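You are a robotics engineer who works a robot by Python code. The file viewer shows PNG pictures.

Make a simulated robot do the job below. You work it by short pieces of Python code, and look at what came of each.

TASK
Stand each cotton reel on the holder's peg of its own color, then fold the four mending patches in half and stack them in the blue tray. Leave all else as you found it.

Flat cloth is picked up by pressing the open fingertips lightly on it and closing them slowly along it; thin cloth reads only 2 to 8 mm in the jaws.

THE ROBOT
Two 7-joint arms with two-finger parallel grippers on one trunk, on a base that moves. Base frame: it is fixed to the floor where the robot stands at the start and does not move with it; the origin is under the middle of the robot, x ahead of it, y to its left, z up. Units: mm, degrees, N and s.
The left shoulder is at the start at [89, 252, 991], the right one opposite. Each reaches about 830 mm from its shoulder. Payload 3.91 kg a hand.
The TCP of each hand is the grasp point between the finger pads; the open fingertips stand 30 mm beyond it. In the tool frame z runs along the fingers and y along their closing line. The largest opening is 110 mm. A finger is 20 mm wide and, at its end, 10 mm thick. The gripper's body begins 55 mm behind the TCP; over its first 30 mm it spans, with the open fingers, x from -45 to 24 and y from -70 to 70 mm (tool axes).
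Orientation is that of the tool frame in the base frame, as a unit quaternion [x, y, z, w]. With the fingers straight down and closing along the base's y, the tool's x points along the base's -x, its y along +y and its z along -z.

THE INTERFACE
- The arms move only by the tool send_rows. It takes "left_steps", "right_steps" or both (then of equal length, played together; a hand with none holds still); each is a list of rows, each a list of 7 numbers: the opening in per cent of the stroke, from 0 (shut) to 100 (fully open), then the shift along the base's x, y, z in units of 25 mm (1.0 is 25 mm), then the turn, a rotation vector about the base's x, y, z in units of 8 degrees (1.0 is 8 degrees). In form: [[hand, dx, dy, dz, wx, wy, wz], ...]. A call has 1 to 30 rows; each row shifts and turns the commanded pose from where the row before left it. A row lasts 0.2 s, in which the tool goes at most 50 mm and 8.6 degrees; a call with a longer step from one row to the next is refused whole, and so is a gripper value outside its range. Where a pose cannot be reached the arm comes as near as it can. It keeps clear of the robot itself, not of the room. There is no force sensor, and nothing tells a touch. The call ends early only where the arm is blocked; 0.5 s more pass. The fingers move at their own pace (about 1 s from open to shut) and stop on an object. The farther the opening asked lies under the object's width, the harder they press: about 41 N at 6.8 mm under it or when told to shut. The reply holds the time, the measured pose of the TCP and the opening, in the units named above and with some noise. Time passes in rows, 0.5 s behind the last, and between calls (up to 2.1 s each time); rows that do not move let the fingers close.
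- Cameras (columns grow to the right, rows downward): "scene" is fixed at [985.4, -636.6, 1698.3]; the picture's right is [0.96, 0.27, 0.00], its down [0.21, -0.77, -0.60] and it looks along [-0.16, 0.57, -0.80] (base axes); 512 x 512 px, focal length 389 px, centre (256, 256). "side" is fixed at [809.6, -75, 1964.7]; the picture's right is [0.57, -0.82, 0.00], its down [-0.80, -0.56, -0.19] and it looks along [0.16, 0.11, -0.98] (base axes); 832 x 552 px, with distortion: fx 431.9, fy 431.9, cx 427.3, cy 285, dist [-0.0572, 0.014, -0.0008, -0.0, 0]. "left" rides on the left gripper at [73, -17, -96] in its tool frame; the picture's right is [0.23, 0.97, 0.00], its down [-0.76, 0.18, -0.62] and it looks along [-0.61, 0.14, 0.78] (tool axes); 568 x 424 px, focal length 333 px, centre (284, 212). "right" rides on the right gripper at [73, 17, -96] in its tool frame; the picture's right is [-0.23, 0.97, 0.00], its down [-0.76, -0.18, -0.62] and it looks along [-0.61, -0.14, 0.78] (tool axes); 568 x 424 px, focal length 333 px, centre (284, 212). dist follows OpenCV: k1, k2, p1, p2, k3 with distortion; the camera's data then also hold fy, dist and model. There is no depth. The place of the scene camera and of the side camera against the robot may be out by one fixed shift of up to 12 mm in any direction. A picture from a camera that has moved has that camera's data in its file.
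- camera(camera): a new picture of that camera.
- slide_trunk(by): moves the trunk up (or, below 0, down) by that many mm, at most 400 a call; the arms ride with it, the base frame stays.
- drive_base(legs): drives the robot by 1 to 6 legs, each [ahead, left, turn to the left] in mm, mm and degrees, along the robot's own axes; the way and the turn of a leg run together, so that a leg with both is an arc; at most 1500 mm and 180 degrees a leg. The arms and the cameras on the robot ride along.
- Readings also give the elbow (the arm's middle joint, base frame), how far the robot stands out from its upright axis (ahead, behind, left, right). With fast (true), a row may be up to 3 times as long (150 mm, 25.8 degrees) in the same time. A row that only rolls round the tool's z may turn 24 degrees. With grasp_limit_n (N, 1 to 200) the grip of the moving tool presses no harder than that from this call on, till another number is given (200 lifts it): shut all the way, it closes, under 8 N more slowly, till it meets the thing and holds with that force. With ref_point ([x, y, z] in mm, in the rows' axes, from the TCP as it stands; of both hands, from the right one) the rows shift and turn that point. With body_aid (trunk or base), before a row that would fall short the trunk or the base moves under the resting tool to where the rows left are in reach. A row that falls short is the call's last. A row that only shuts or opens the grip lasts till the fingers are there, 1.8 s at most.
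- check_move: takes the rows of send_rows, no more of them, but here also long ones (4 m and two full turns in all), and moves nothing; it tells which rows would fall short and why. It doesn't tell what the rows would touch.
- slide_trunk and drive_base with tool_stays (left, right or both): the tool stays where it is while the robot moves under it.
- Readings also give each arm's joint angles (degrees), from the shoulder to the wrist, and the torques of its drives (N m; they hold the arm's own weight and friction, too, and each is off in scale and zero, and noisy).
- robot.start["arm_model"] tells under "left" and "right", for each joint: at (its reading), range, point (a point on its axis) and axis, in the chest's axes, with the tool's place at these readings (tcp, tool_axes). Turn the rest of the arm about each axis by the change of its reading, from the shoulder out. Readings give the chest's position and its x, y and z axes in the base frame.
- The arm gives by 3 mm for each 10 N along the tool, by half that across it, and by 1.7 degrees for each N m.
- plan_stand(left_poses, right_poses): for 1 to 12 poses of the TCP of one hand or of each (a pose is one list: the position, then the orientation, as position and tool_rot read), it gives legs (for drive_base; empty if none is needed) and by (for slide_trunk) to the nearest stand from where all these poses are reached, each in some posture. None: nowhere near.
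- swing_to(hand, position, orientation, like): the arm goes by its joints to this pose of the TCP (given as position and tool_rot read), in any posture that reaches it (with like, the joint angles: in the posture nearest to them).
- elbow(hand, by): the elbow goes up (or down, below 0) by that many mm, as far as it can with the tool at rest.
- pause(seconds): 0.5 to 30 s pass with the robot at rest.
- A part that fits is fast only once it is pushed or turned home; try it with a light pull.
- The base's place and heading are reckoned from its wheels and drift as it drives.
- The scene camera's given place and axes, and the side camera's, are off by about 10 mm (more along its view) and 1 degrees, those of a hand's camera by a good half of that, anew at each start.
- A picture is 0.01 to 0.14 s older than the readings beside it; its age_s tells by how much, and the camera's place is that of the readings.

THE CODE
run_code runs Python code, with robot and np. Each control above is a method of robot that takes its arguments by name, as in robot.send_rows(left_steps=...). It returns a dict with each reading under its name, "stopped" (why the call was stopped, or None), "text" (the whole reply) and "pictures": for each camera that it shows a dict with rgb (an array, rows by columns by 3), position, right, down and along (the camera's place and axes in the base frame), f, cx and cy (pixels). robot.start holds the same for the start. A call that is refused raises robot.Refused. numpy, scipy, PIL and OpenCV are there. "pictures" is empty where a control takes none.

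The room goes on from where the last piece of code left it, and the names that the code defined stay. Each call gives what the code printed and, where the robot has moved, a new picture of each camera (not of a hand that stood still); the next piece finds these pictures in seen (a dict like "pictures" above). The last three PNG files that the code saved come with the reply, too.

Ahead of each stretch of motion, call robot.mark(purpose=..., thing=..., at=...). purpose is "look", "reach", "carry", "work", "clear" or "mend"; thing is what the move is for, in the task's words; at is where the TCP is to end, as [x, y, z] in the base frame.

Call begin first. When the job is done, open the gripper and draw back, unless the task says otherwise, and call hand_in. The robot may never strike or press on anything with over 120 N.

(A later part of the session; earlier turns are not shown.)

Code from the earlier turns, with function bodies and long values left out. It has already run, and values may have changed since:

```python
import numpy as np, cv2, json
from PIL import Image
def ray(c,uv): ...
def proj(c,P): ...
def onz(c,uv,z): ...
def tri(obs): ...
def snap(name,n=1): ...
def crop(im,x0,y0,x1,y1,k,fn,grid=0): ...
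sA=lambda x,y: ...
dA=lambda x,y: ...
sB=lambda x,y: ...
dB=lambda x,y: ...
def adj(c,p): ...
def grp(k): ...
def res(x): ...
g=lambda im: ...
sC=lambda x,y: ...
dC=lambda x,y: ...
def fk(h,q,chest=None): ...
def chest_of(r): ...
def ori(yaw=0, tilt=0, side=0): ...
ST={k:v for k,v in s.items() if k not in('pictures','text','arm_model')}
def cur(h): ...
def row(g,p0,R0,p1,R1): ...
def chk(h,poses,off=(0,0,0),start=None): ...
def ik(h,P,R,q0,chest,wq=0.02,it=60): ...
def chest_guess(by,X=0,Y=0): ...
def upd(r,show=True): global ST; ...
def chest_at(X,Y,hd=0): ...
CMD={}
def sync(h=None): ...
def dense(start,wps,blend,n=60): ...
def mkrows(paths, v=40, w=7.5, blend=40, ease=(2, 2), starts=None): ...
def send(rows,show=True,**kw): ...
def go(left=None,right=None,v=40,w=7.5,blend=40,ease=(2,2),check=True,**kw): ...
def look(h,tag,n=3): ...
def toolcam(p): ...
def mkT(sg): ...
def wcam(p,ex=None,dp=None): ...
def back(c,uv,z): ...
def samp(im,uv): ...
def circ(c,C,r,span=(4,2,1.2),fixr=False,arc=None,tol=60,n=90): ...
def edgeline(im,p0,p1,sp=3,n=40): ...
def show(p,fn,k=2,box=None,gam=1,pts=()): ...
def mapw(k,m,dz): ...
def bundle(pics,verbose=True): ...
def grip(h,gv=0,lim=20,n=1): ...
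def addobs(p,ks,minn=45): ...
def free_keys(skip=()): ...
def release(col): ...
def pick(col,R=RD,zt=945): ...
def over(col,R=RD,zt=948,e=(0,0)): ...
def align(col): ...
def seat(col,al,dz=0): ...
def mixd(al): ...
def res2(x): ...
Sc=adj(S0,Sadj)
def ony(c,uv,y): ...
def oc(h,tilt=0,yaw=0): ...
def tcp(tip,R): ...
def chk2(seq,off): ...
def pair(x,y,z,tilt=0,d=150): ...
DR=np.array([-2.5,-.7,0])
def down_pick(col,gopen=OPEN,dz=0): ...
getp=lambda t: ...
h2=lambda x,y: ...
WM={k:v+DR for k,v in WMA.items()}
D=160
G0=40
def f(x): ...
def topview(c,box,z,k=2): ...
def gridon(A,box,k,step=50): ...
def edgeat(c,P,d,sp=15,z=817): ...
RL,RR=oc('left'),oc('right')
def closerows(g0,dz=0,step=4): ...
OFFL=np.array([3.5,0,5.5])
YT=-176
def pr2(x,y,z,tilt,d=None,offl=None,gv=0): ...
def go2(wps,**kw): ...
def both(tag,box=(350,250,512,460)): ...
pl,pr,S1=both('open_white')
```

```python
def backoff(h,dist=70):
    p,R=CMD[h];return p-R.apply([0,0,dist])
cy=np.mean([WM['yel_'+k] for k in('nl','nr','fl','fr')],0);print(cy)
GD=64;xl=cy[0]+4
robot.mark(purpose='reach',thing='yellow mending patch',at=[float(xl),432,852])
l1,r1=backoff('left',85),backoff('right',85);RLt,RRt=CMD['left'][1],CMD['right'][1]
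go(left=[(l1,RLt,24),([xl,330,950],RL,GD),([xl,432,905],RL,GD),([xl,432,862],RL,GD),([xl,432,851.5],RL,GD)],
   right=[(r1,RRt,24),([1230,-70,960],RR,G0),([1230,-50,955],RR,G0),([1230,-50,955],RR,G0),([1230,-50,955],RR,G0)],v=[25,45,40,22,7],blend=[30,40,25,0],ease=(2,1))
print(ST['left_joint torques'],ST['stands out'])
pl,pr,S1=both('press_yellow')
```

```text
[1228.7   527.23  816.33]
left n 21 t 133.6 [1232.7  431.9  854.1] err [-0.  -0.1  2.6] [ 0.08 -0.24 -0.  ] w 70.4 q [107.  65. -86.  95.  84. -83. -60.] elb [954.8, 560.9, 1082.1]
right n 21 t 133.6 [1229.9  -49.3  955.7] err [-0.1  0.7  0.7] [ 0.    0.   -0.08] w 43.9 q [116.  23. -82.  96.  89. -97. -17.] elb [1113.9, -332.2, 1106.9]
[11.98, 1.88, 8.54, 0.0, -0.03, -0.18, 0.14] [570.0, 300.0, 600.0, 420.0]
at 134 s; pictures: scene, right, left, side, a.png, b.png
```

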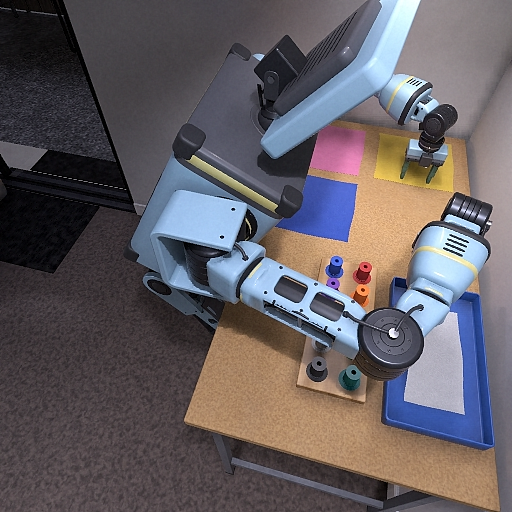

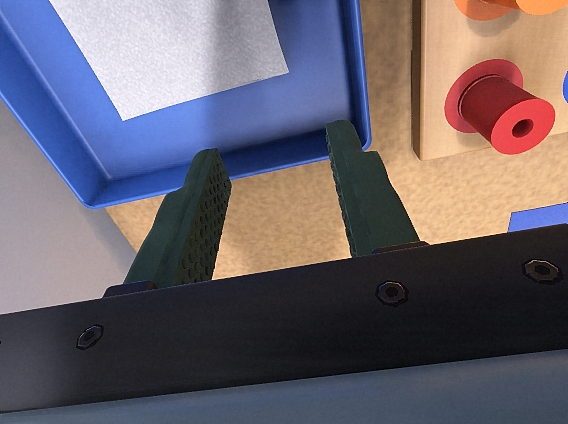

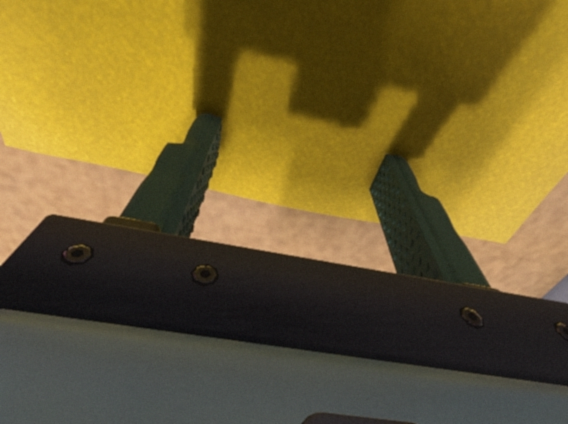

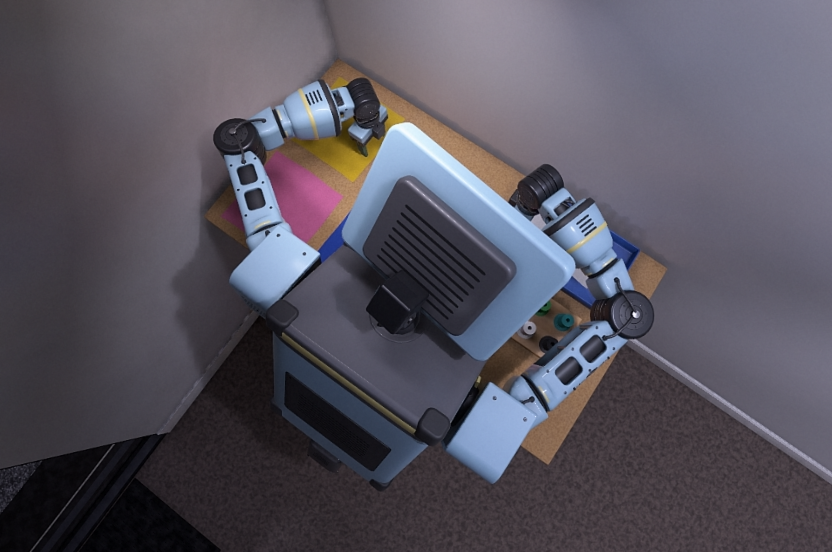

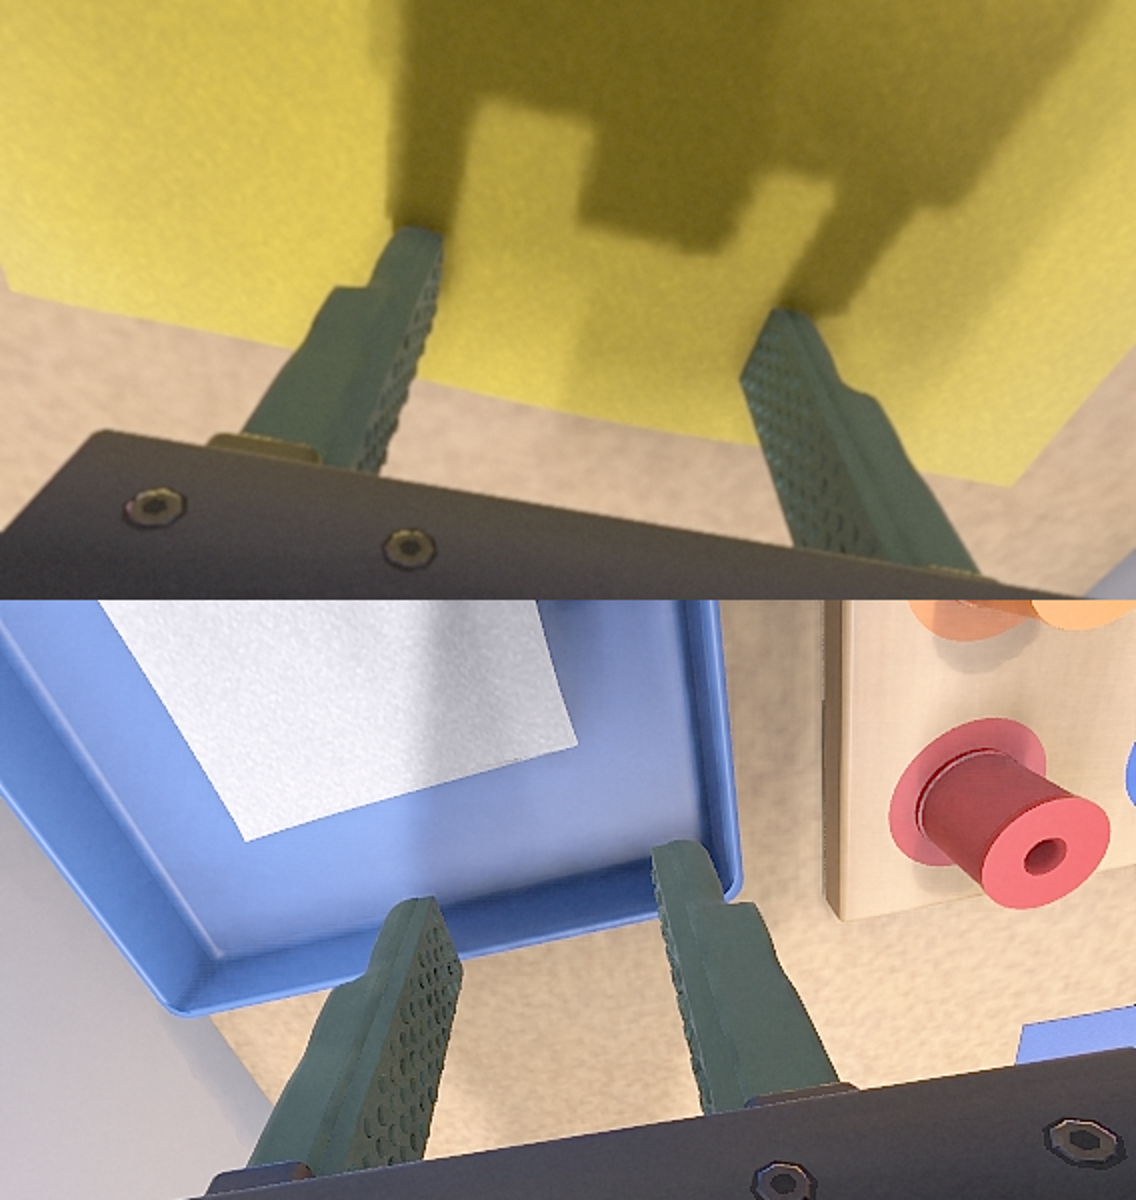

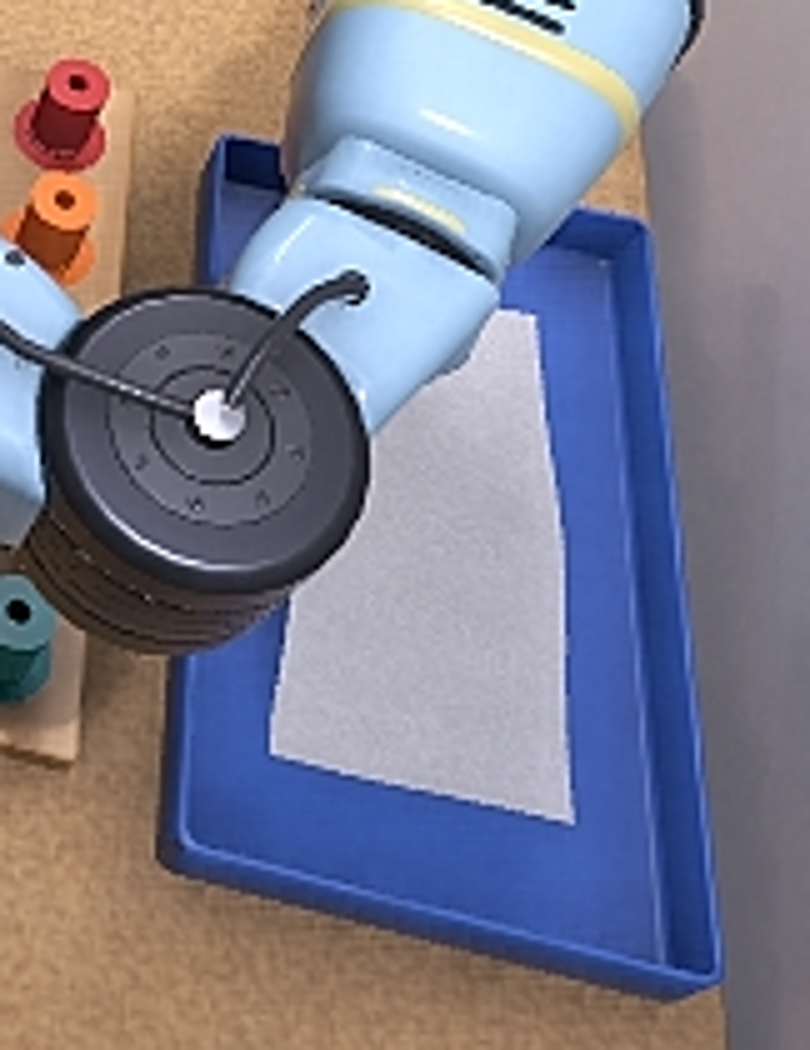

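```python
sE=lambda x,y:(350+x/5,250+y/5)
print([(onz(Sc,sE(*uv),822)+DR).round(1).tolist() for uv in[(537,314),(574,824),(269,753)]],back(wcam(pr),[(123,120.5),(289,72)],822))
robot.mark(purpose='carry',thing='yellow mending patch',at=[float(xl),148,852])
go(left=[([xl,148,851.3],RL,GD)],v=20,ease=(3,3))
print(ST['left_joint torques'])
pl,pr,S1=both('slid_yellow',(330,120,500,300))
```

```text
[[1345.2, -49.6, 822.0], [1350.7, -299.3, 822.0], [1225.1, -302.8, 822.0]] [[1344.25  -48.15  822.  ]
 [1221.58  -53.28  822.  ]]
left n 18 t 137.4 [1233.   150.1  853.5] err [0.3 2.1 2.2] [ 0.57 -0.08 -0.  ] w 70.4 q [108.  31. -88.  98.  80. -88. -23.] elb [1086.1, 419.1, 1060.0]
[15.3, -1.05, 8.85, 1.52, 0.23, 0.84, 0.25]
at 137 s; pictures: scene, left, side, a.png, b.png
```

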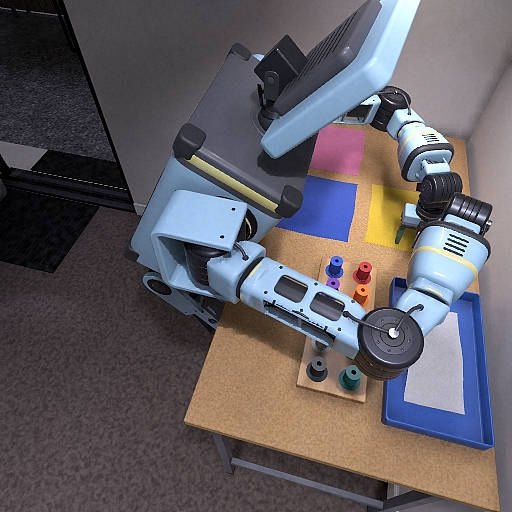

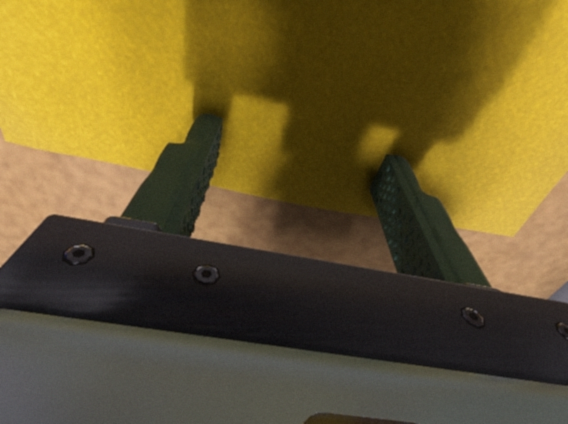

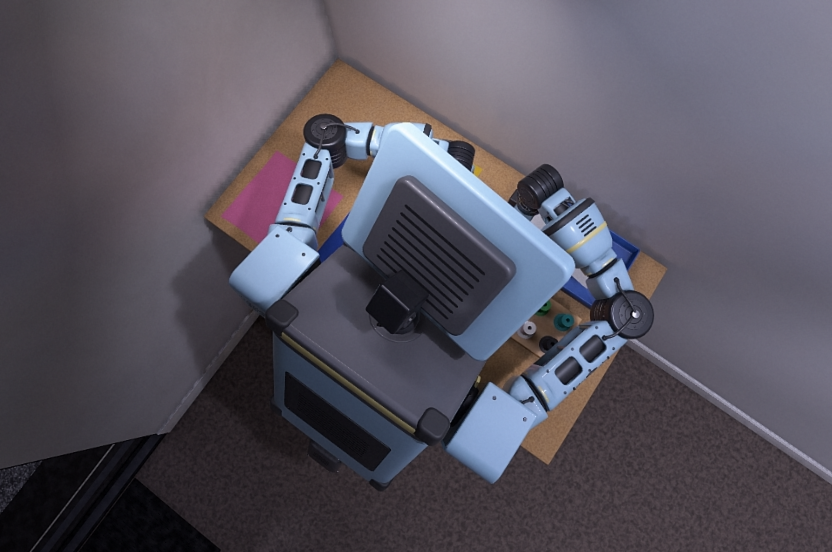

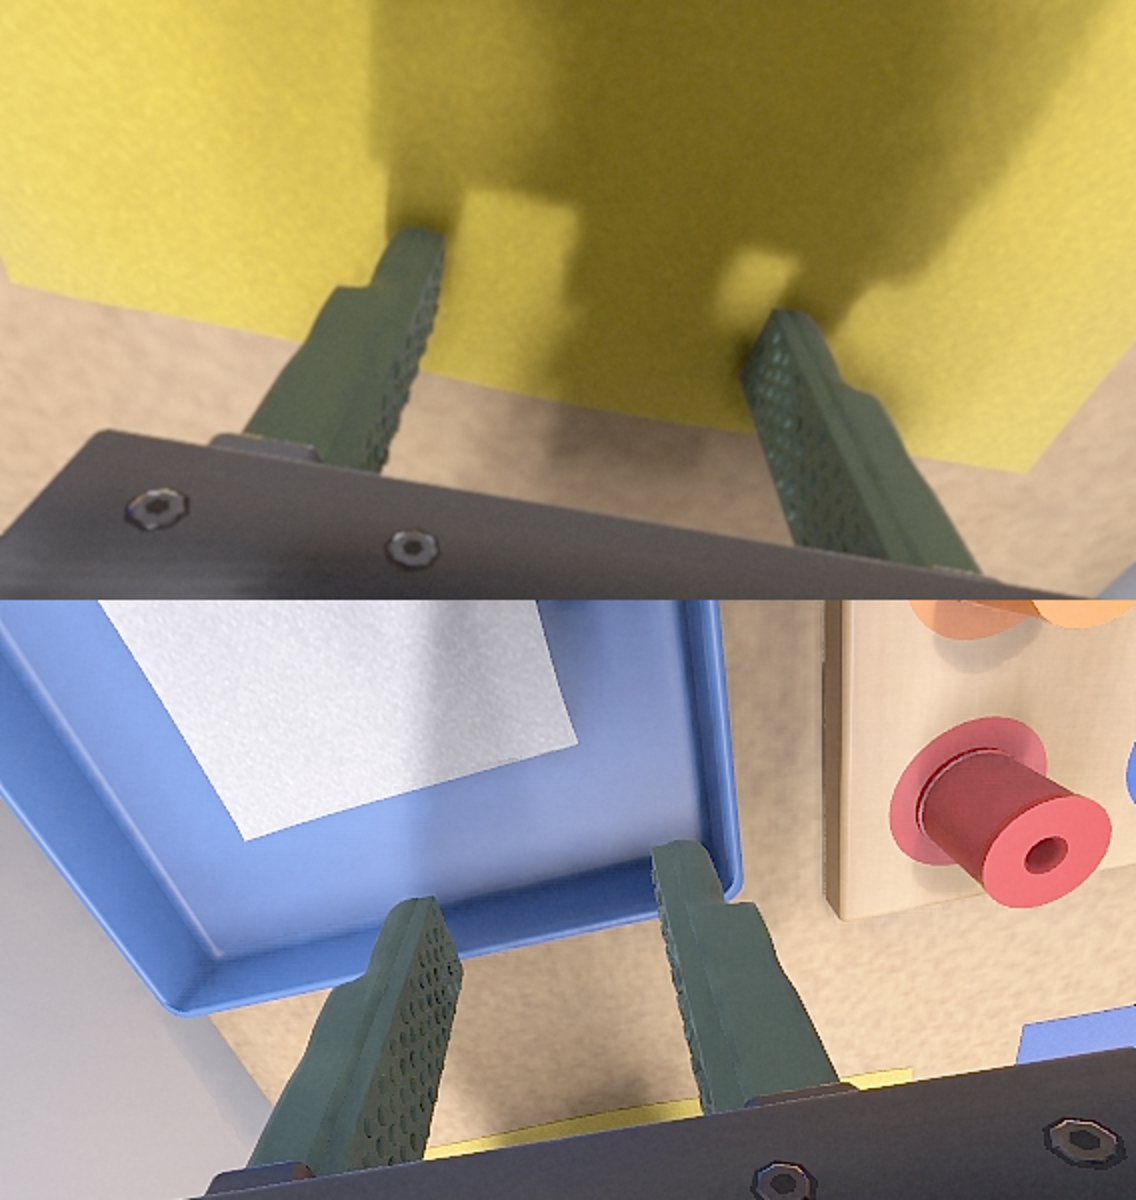

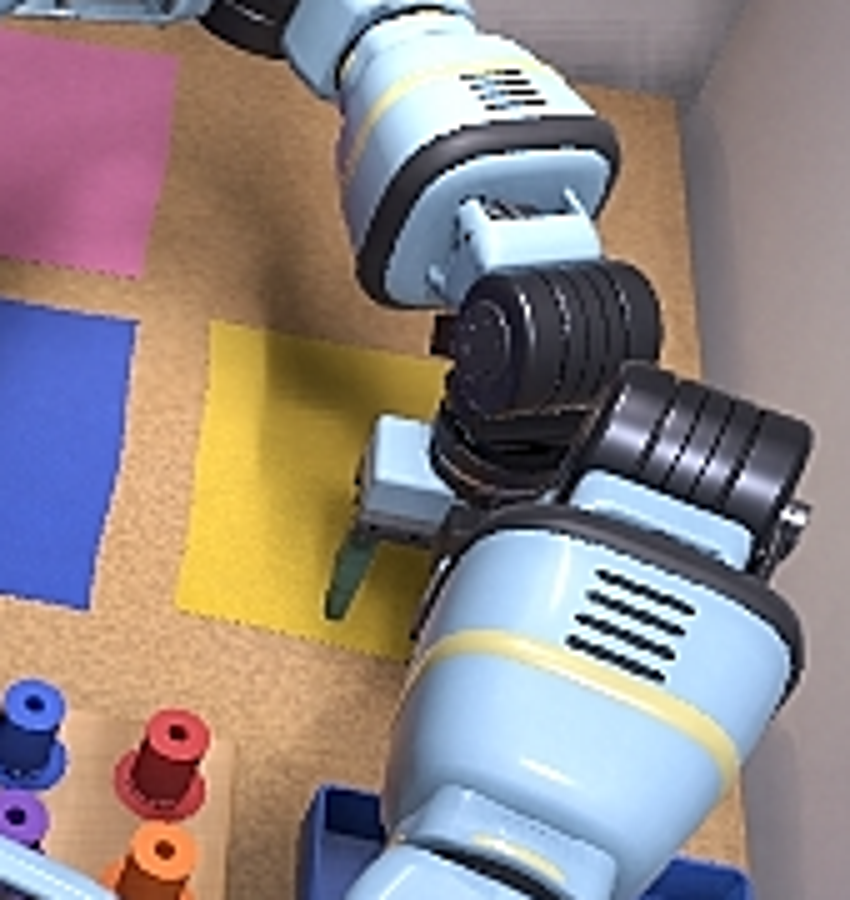

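```python
yc=248
robot.mark(purpose='reach',thing='yellow mending patch',at=[1229,yc-80,848])
l0=CMD['left'][0];r0=CMD['right'][0]
go(left=[(l0+[0,0,45],RL,GD),([1233,yc+80,905],RL,G0)],right=[(r0+[0,5,0],RR,G0),([1229,yc-80,900],RR,G0)],v=[20,40],blend=20)
def midline(p,x0,ys,sp=15):
    c=wcam(p);z=815.7 if p['h']=='right' else 819.8;out=[]
    for y in ys:
        a_=edgeat(c,(x0-124,y),(1,0),sp,z)[0];b_=edgeat(c,(x0+124,y),(1,0),sp,z)[0];out.append((a_+b_)/2);print(p['h'],y,round(a_,1),round(b_,1),'mid',round((a_+b_)/2,1),'w',round(b_-a_,1))
    return np.array(out)
def survey(tag,x0,yc,sp=15):
    pl=look('left',tag,3);pr=look('right',tag,3)
    ml=midline(pl,x0+4,[yc+115,yc+80,yc+45],sp);mr=midline(pr,x0,[yc-115,yc-80,yc-45],sp)
    yl=edgeat(wcam(pl),(x0+70,yc+124),(0,1),sp,819.8)[1];yr=edgeat(wcam(pr),(x0+70,yc-124),(0,1),sp,815.7)[1];print('y edges',yl,yr,(yl+yr)/2)
    box=(x0-180,x0+190,yc-180,yc+180)
    Image.fromarray(np.hstack([gridon(topview(wcam(p),box,z),box,2) for p,z in((pl,819.8),(pr,815.7))])).save('a.png')
    return ml,mr,(yl+yr)/2
ml,mr,ym=survey('hover_yellow',1229,yc)
```

```text
left n 10 t 140.0 [1233.4  328.1  905.1] err [0.4 0.1 0.1] [ 0.24  0.08 -0.16] w 43.5 q [111.  56. -83. 103.  86. -91. -44.] elb [1001.0, 530.0, 1091.1]
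right n 10 t 140.0 [1229.1  168.3  899.9] err [ 0.1  0.3 -0.1] [ 0.    0.16 -0.08] w 43.9 q [113. -15. -87.  56.  84. -91. -18.] elb [1105.9, -114.2, 1089.1]
left 363 1105.1 1348.4 mid 1226.7 w 243.4
left 328 1104.8 1350.1 mid 1227.4 w 245.3
left 293 1105.4 1352.8 mid 1229.1 w 247.4
right 133 1103.2 1350.5 mid 1226.9 w 247.3
right 168 1101.6 1349.6 mid 1225.6 w 248.0
right 203 1102.5 1350.9 mid 1226.7 w 248.3
y edges 372.6073337378371 124.36189107146896 248.48461240465303
at 140 s; pictures: scene, right, left, side, a.png
```

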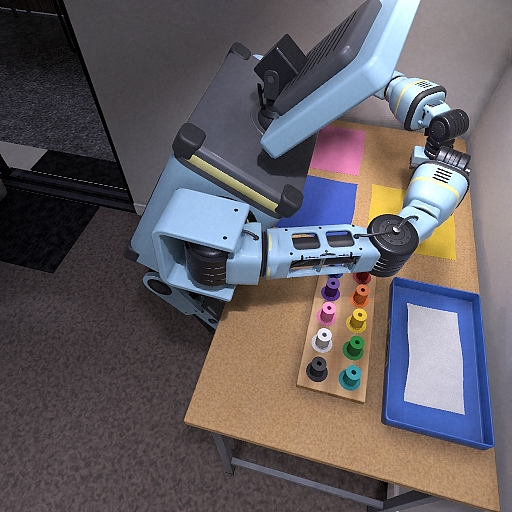

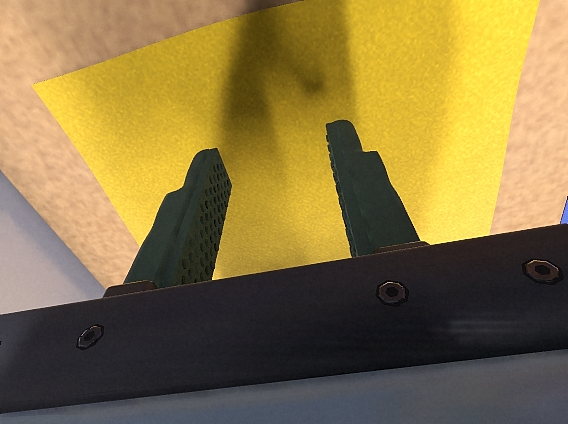

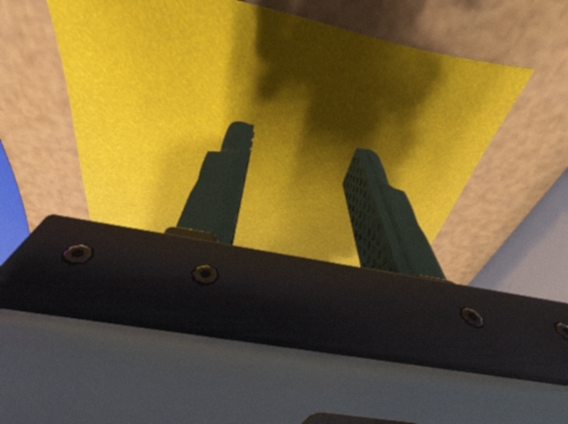

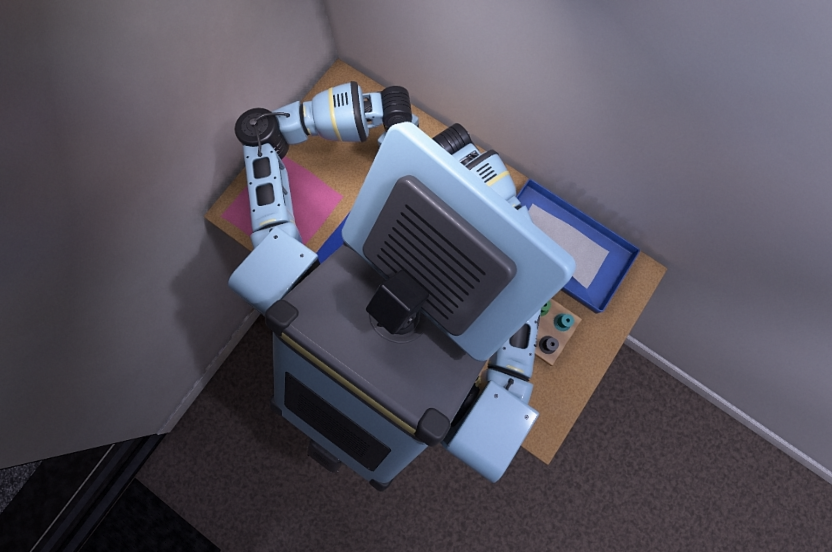

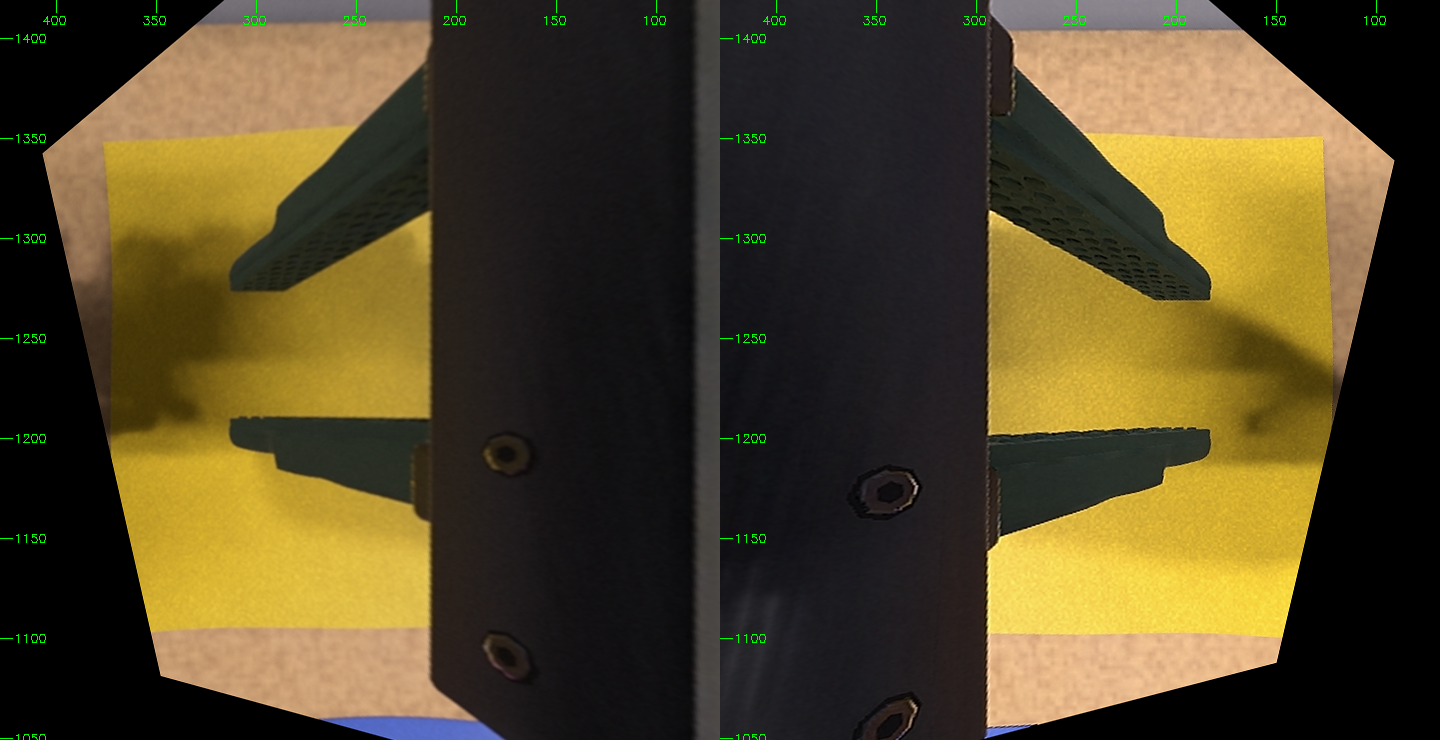

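```python
def pinch(name,xl,xr,ym,zl=851.8,zr=846.3):
    go(left=[([xl,ym+80,zl+9],RL,G0),([xl,ym+80,zl],RL,G0)],right=[([xr,ym-80,zr+9],RR,G0),([xr,ym-80,zr],RR,G0)],v=[22,6],blend=0,ease=(1,1))
    gv={h:ST[h+'_position'][2]-CMD[h][0][2] for h in('left','right')};print('give',gv)
    if min(gv.values())<.9 or max(gv.values())>3.8: raise RuntimeError('press')
    robot.mark(purpose='work',thing=name+' mending patch',at=[float(xr),float(ym-80),848])
    send({'left':closerows(G0,None),'right':closerows(G0,None)},grasp_limit_n=20)
pinch('yellow',1228,1226.5,248.5)
pl,pr,S1=both('pinch_yellow',(330,120,500,300))
```

```text
left n 5 t 141.3 [1228.4  328.4  853.8] err [ 0.4 -0.1  2. ] [ 0.32 -0.16 -0.16] w 43.5 q [105.  56. -85. 103.  81. -86. -43.] elb [997.0, 529.9, 1070.0]
right n 5 t 141.3 [1227.   169.3  848.5] err [0.5 0.8 2.2] [ 0.08  0.24 -0.08] w 43.9 q [108. -16. -90.  55.  80. -87. -19.] elb [1100.8, -110.9, 1060.0]
give {'left': np.float64(2.0), 'right': np.float64(2.2000000000000455)}
left n 10 t 146.3 [1227.9  328.1  853.6] err [-0.1 -0.4  1.8] [-0.08 -0.41 -0.32] w 2.0 q [105.  56. -85. 103.  81. -86. -44.] elb [996.0, 531.0, 1069.8]
right n 10 t 146.3 [1226.   169.6  848.5] err [-0.5  1.1  2.2] [-0.   -0.16  0.16] w 2.0 q [108. -16. -90.  55.  80. -87. -19.] elb [1100.8, -110.9, 1060.0]
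at 146 s; pictures: scene, right, left, side, a.png, b.png
```

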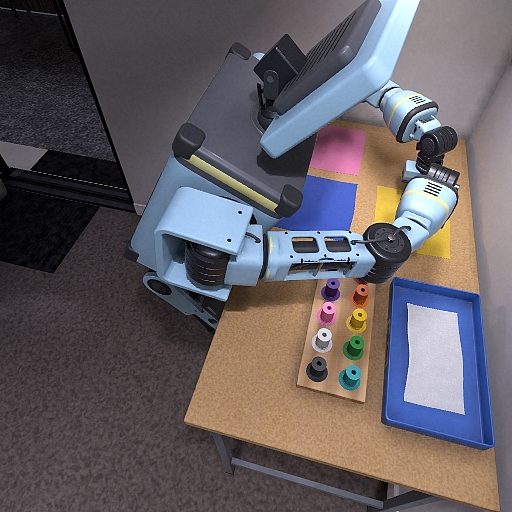

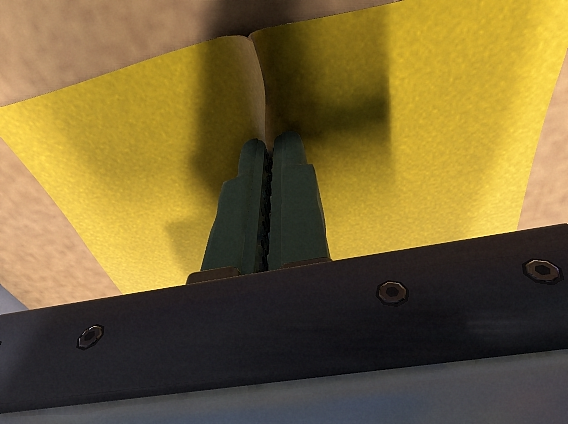

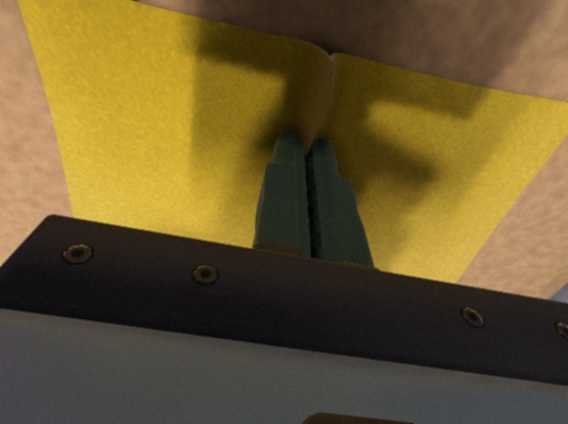

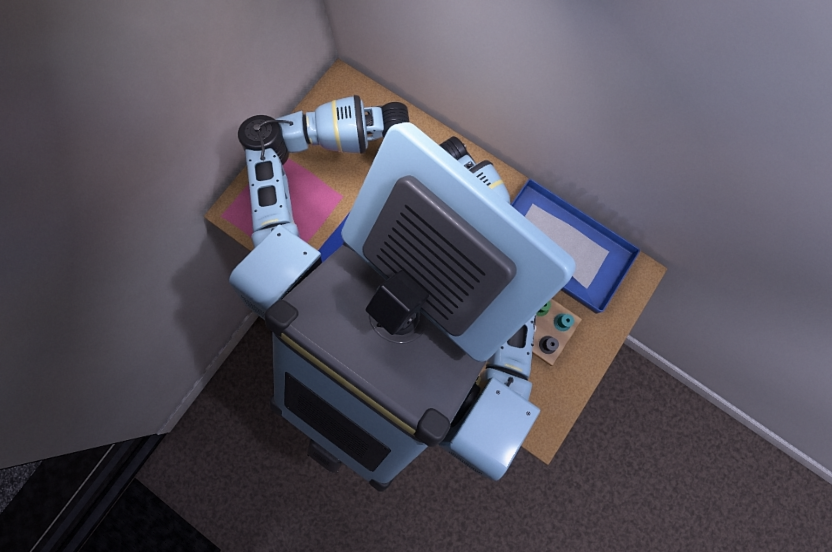

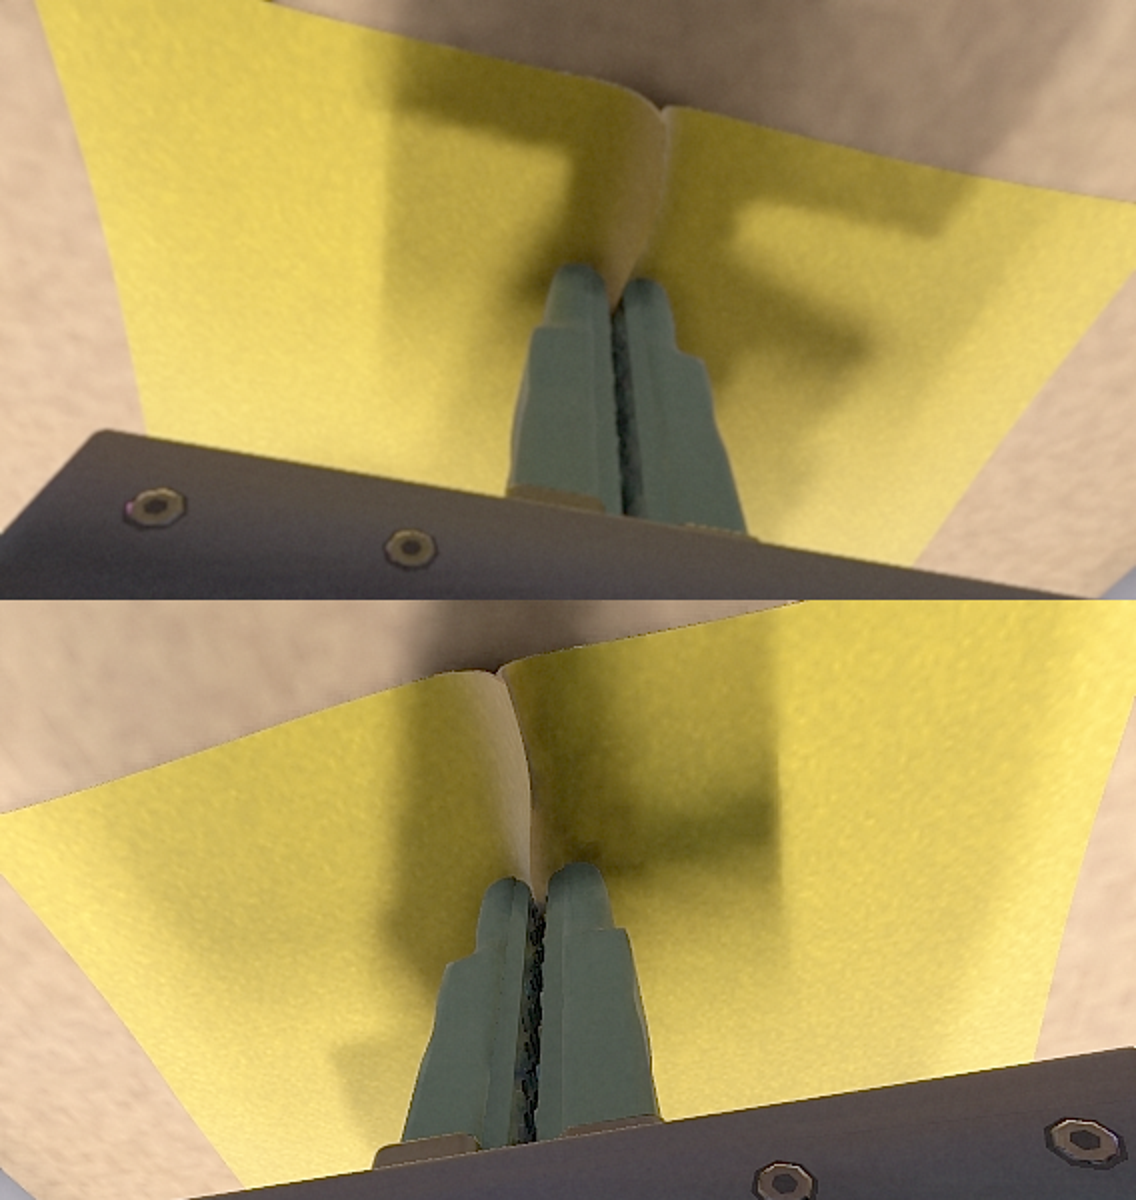

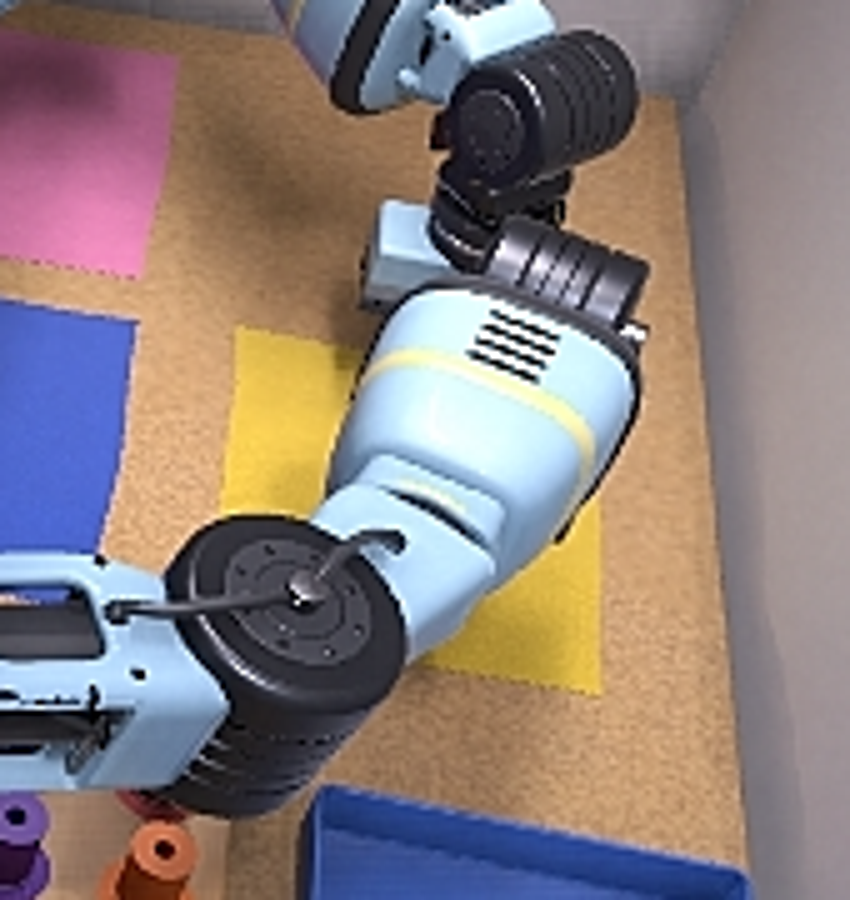

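```python
def lift_carry(name):
    l0,r0=CMD['left'][0],CMD['right'][0]
    robot.mark(purpose='carry',thing=name+' mending patch',at=[1232,YT-79,863])
    wps=[((l0+[0,0,160],RL,0),(r0+[0,0,160],RR,0)),pr2(1288,0,984,14,159),pr2(1348,YT,972,25,158.5)]
    go2(wps,v=[20,32,32],blend=[35,90],ease=(3,4))
lift_carry('yellow')
pl,pr,S1=both('tray_yellow')
```

```text
right hand would fall short: row 8 (row 8: the arm would meet the robot's body; short by 20.0 mm and 0.0 degrees; another posture of the arm reaches the last pose; with body_aid the robot looks for a place from which the rows are in reach)
Traceback (most recent call last):
  File "code49", line 7, in <module>
    lift_carry('yellow')
    ~~~~~~~~~~^^^^^^^^^^
  File "code49", line 6, in lift_carry
    go2(wps,v=[20,32,32],blend=[35,90],ease=(3,4))
    ~~~^^^^^^^^^^^^^^^^^^^^^^^^^^^^^^^^^^^^^^^^^^^
  File "code42", line 5, in go2
    def go2(wps,**kw): return go(left=[w[0] for w in wps],right=[w[1] for w in wps],**kw)
                              ~~^^^^^^^^^^^^^^^^^^^^^^^^^^^^^^^^^^^^^^^^^^^^^^^^^^^^^^^^^
  File "code11", line 59, in go
    if 'every row is in reach' not in t: print(t);raise RuntimeError('check')
                                                  ^^^^^^^^^^^^^^^^^^^^^^^^^^^
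RuntimeError: check
at 146 s; pictures: scene, side
```

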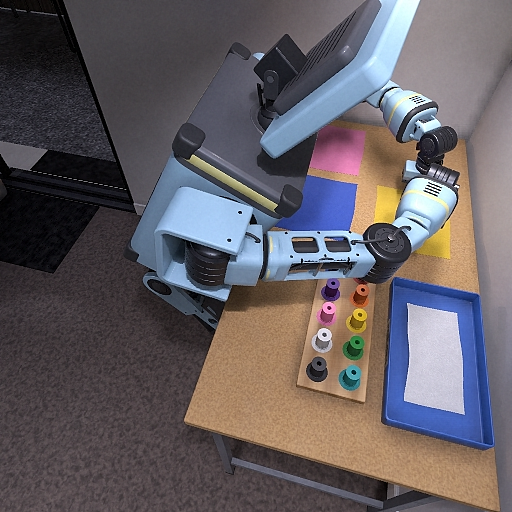

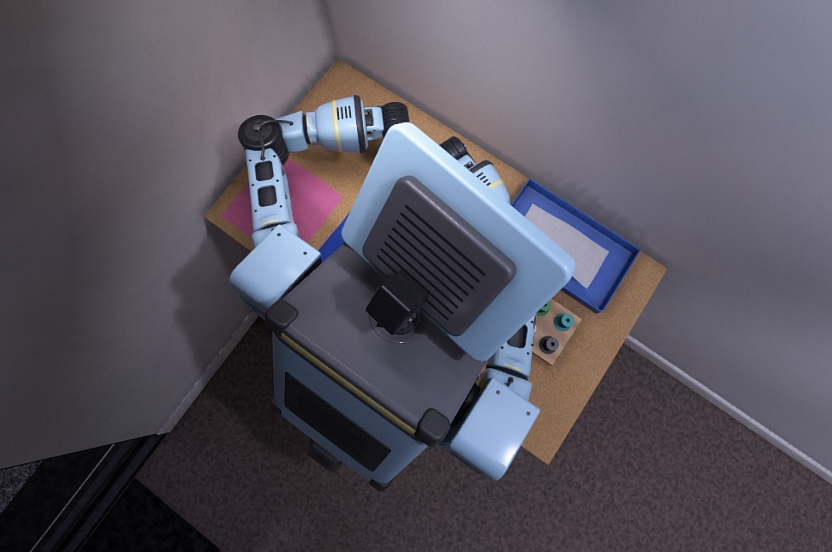

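```python
def lift_carry(name,dy=-35):
    l0,r0=CMD['left'][0],CMD['right'][0]
    robot.mark(purpose='carry',thing=name+' mending patch',at=[1232,YT-79,863])
    wps=[((l0+[0,dy,160],RL,0),(r0+[0,dy,160],RR,0)),pr2(1288,0,984,14,159),pr2(1348,YT,972,25,158.5)]
    go2(wps,v=[20,32,32],blend=[35,90],ease=(3,4))
lift_carry('yellow')
pl,pr,S1=both('tray_yellow')
```

```text
left n 24 t 151.5 [1338.8  -97.4 1004. ] err [-0.02 -0.65 -0.69] [ 0.1   0.09 -0.06] w 2.0 q [124. -13. -86.  53.  70. -85. -24.] elb [1108.1, 169.9, 1147.0]
right n 24 t 151.5 [1335.  -254.5  999.1] err [-0.32  0.75 -0.09] [0.06 0.09 0.1 ] w 2.0 q [118.  50. -80.  98.  73. -83. -41.] elb [1034.9, -465.1, 1120.9]
at 152 s; pictures: scene, right, left, side, a.png, b.png
```

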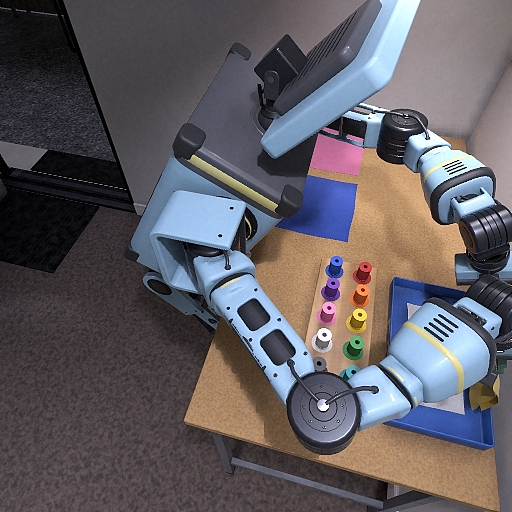

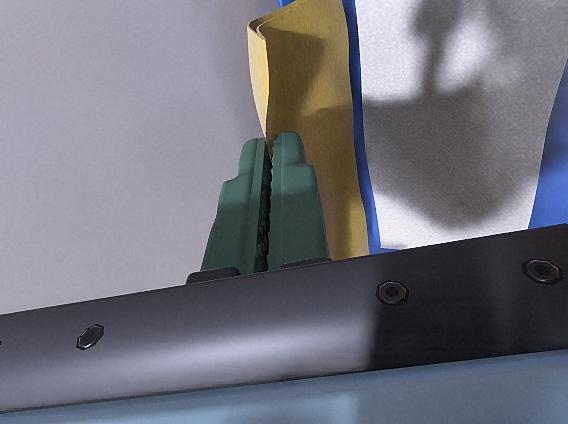

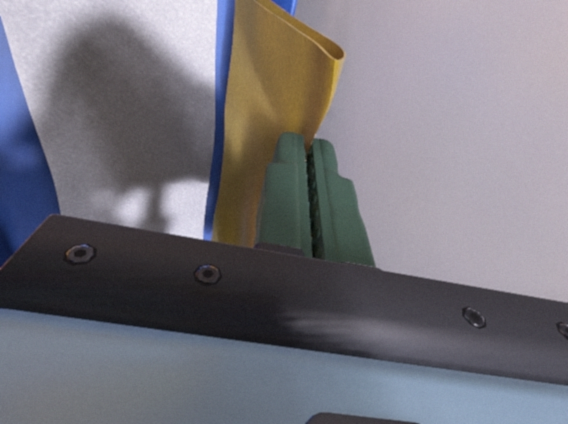

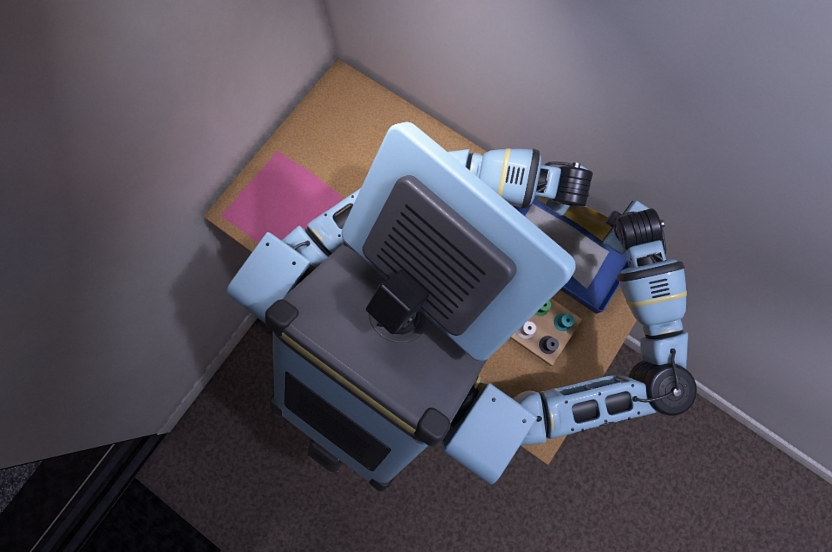

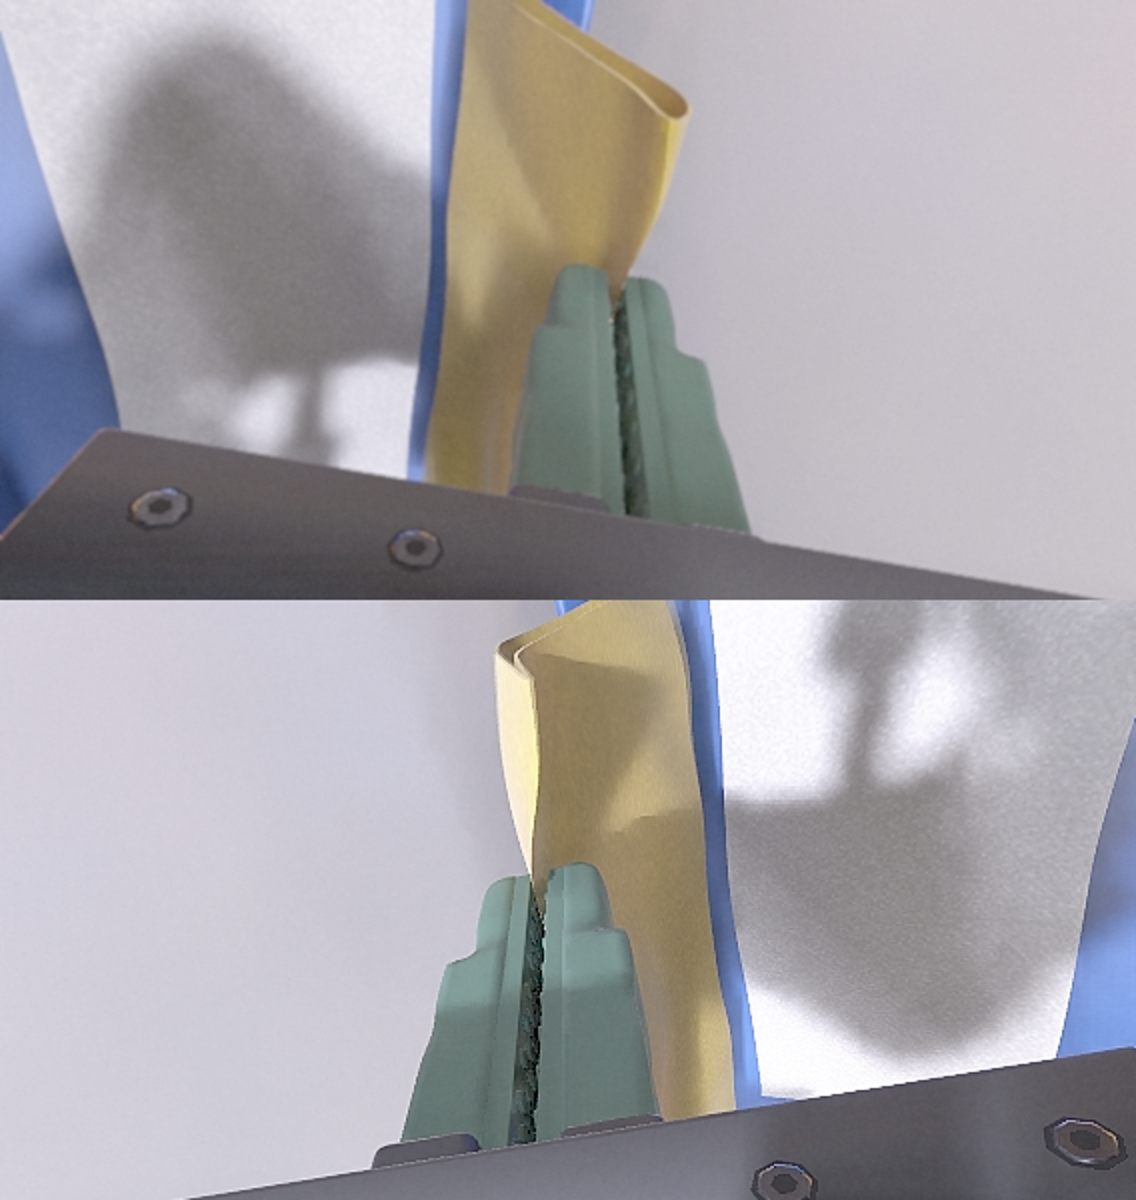

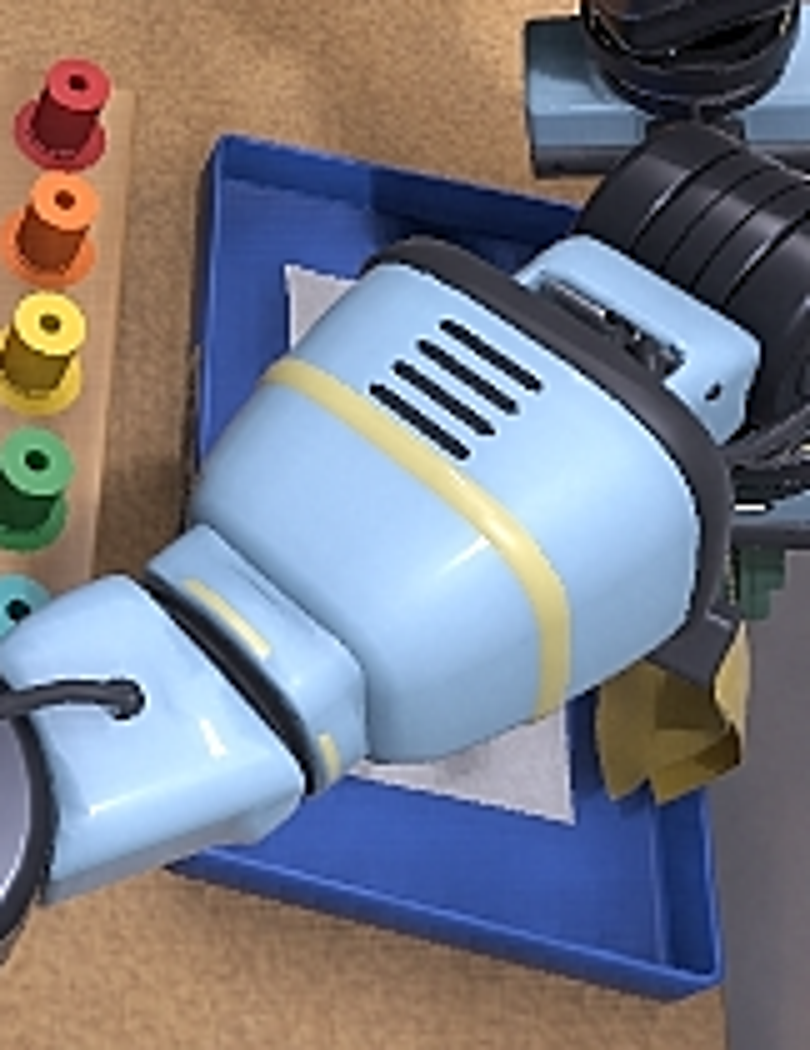

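```python
go2([pr2(1351,YT,944,25,158.5),pr2(1242,YT,838,25,159)],v=[16,15],blend=12,ease=(1,3))
pl,pr,S1=both('laid_yellow')
```

```text
left n 14 t 155.4 [1232.7  -96.9  869.7] err [-0.12 -0.4  -0.99] [ 0.25  0.09 -0.03] w 2.0 q [113.  -6. -97.  82.  60. -84.   2.] elb [1117.1, 206.9, 1079.8]
right n 14 t 155.4 [1229.6 -254.8  864.9] err [ 0.28  0.7  -0.29] [0.3  0.17 0.15] w 2.0 q [105.  62. -88. 122.  56. -73. -24.] elb [977.0, -510.2, 1071.1]
at 155 s; pictures: scene, right, left, side, a.png, b.png
```

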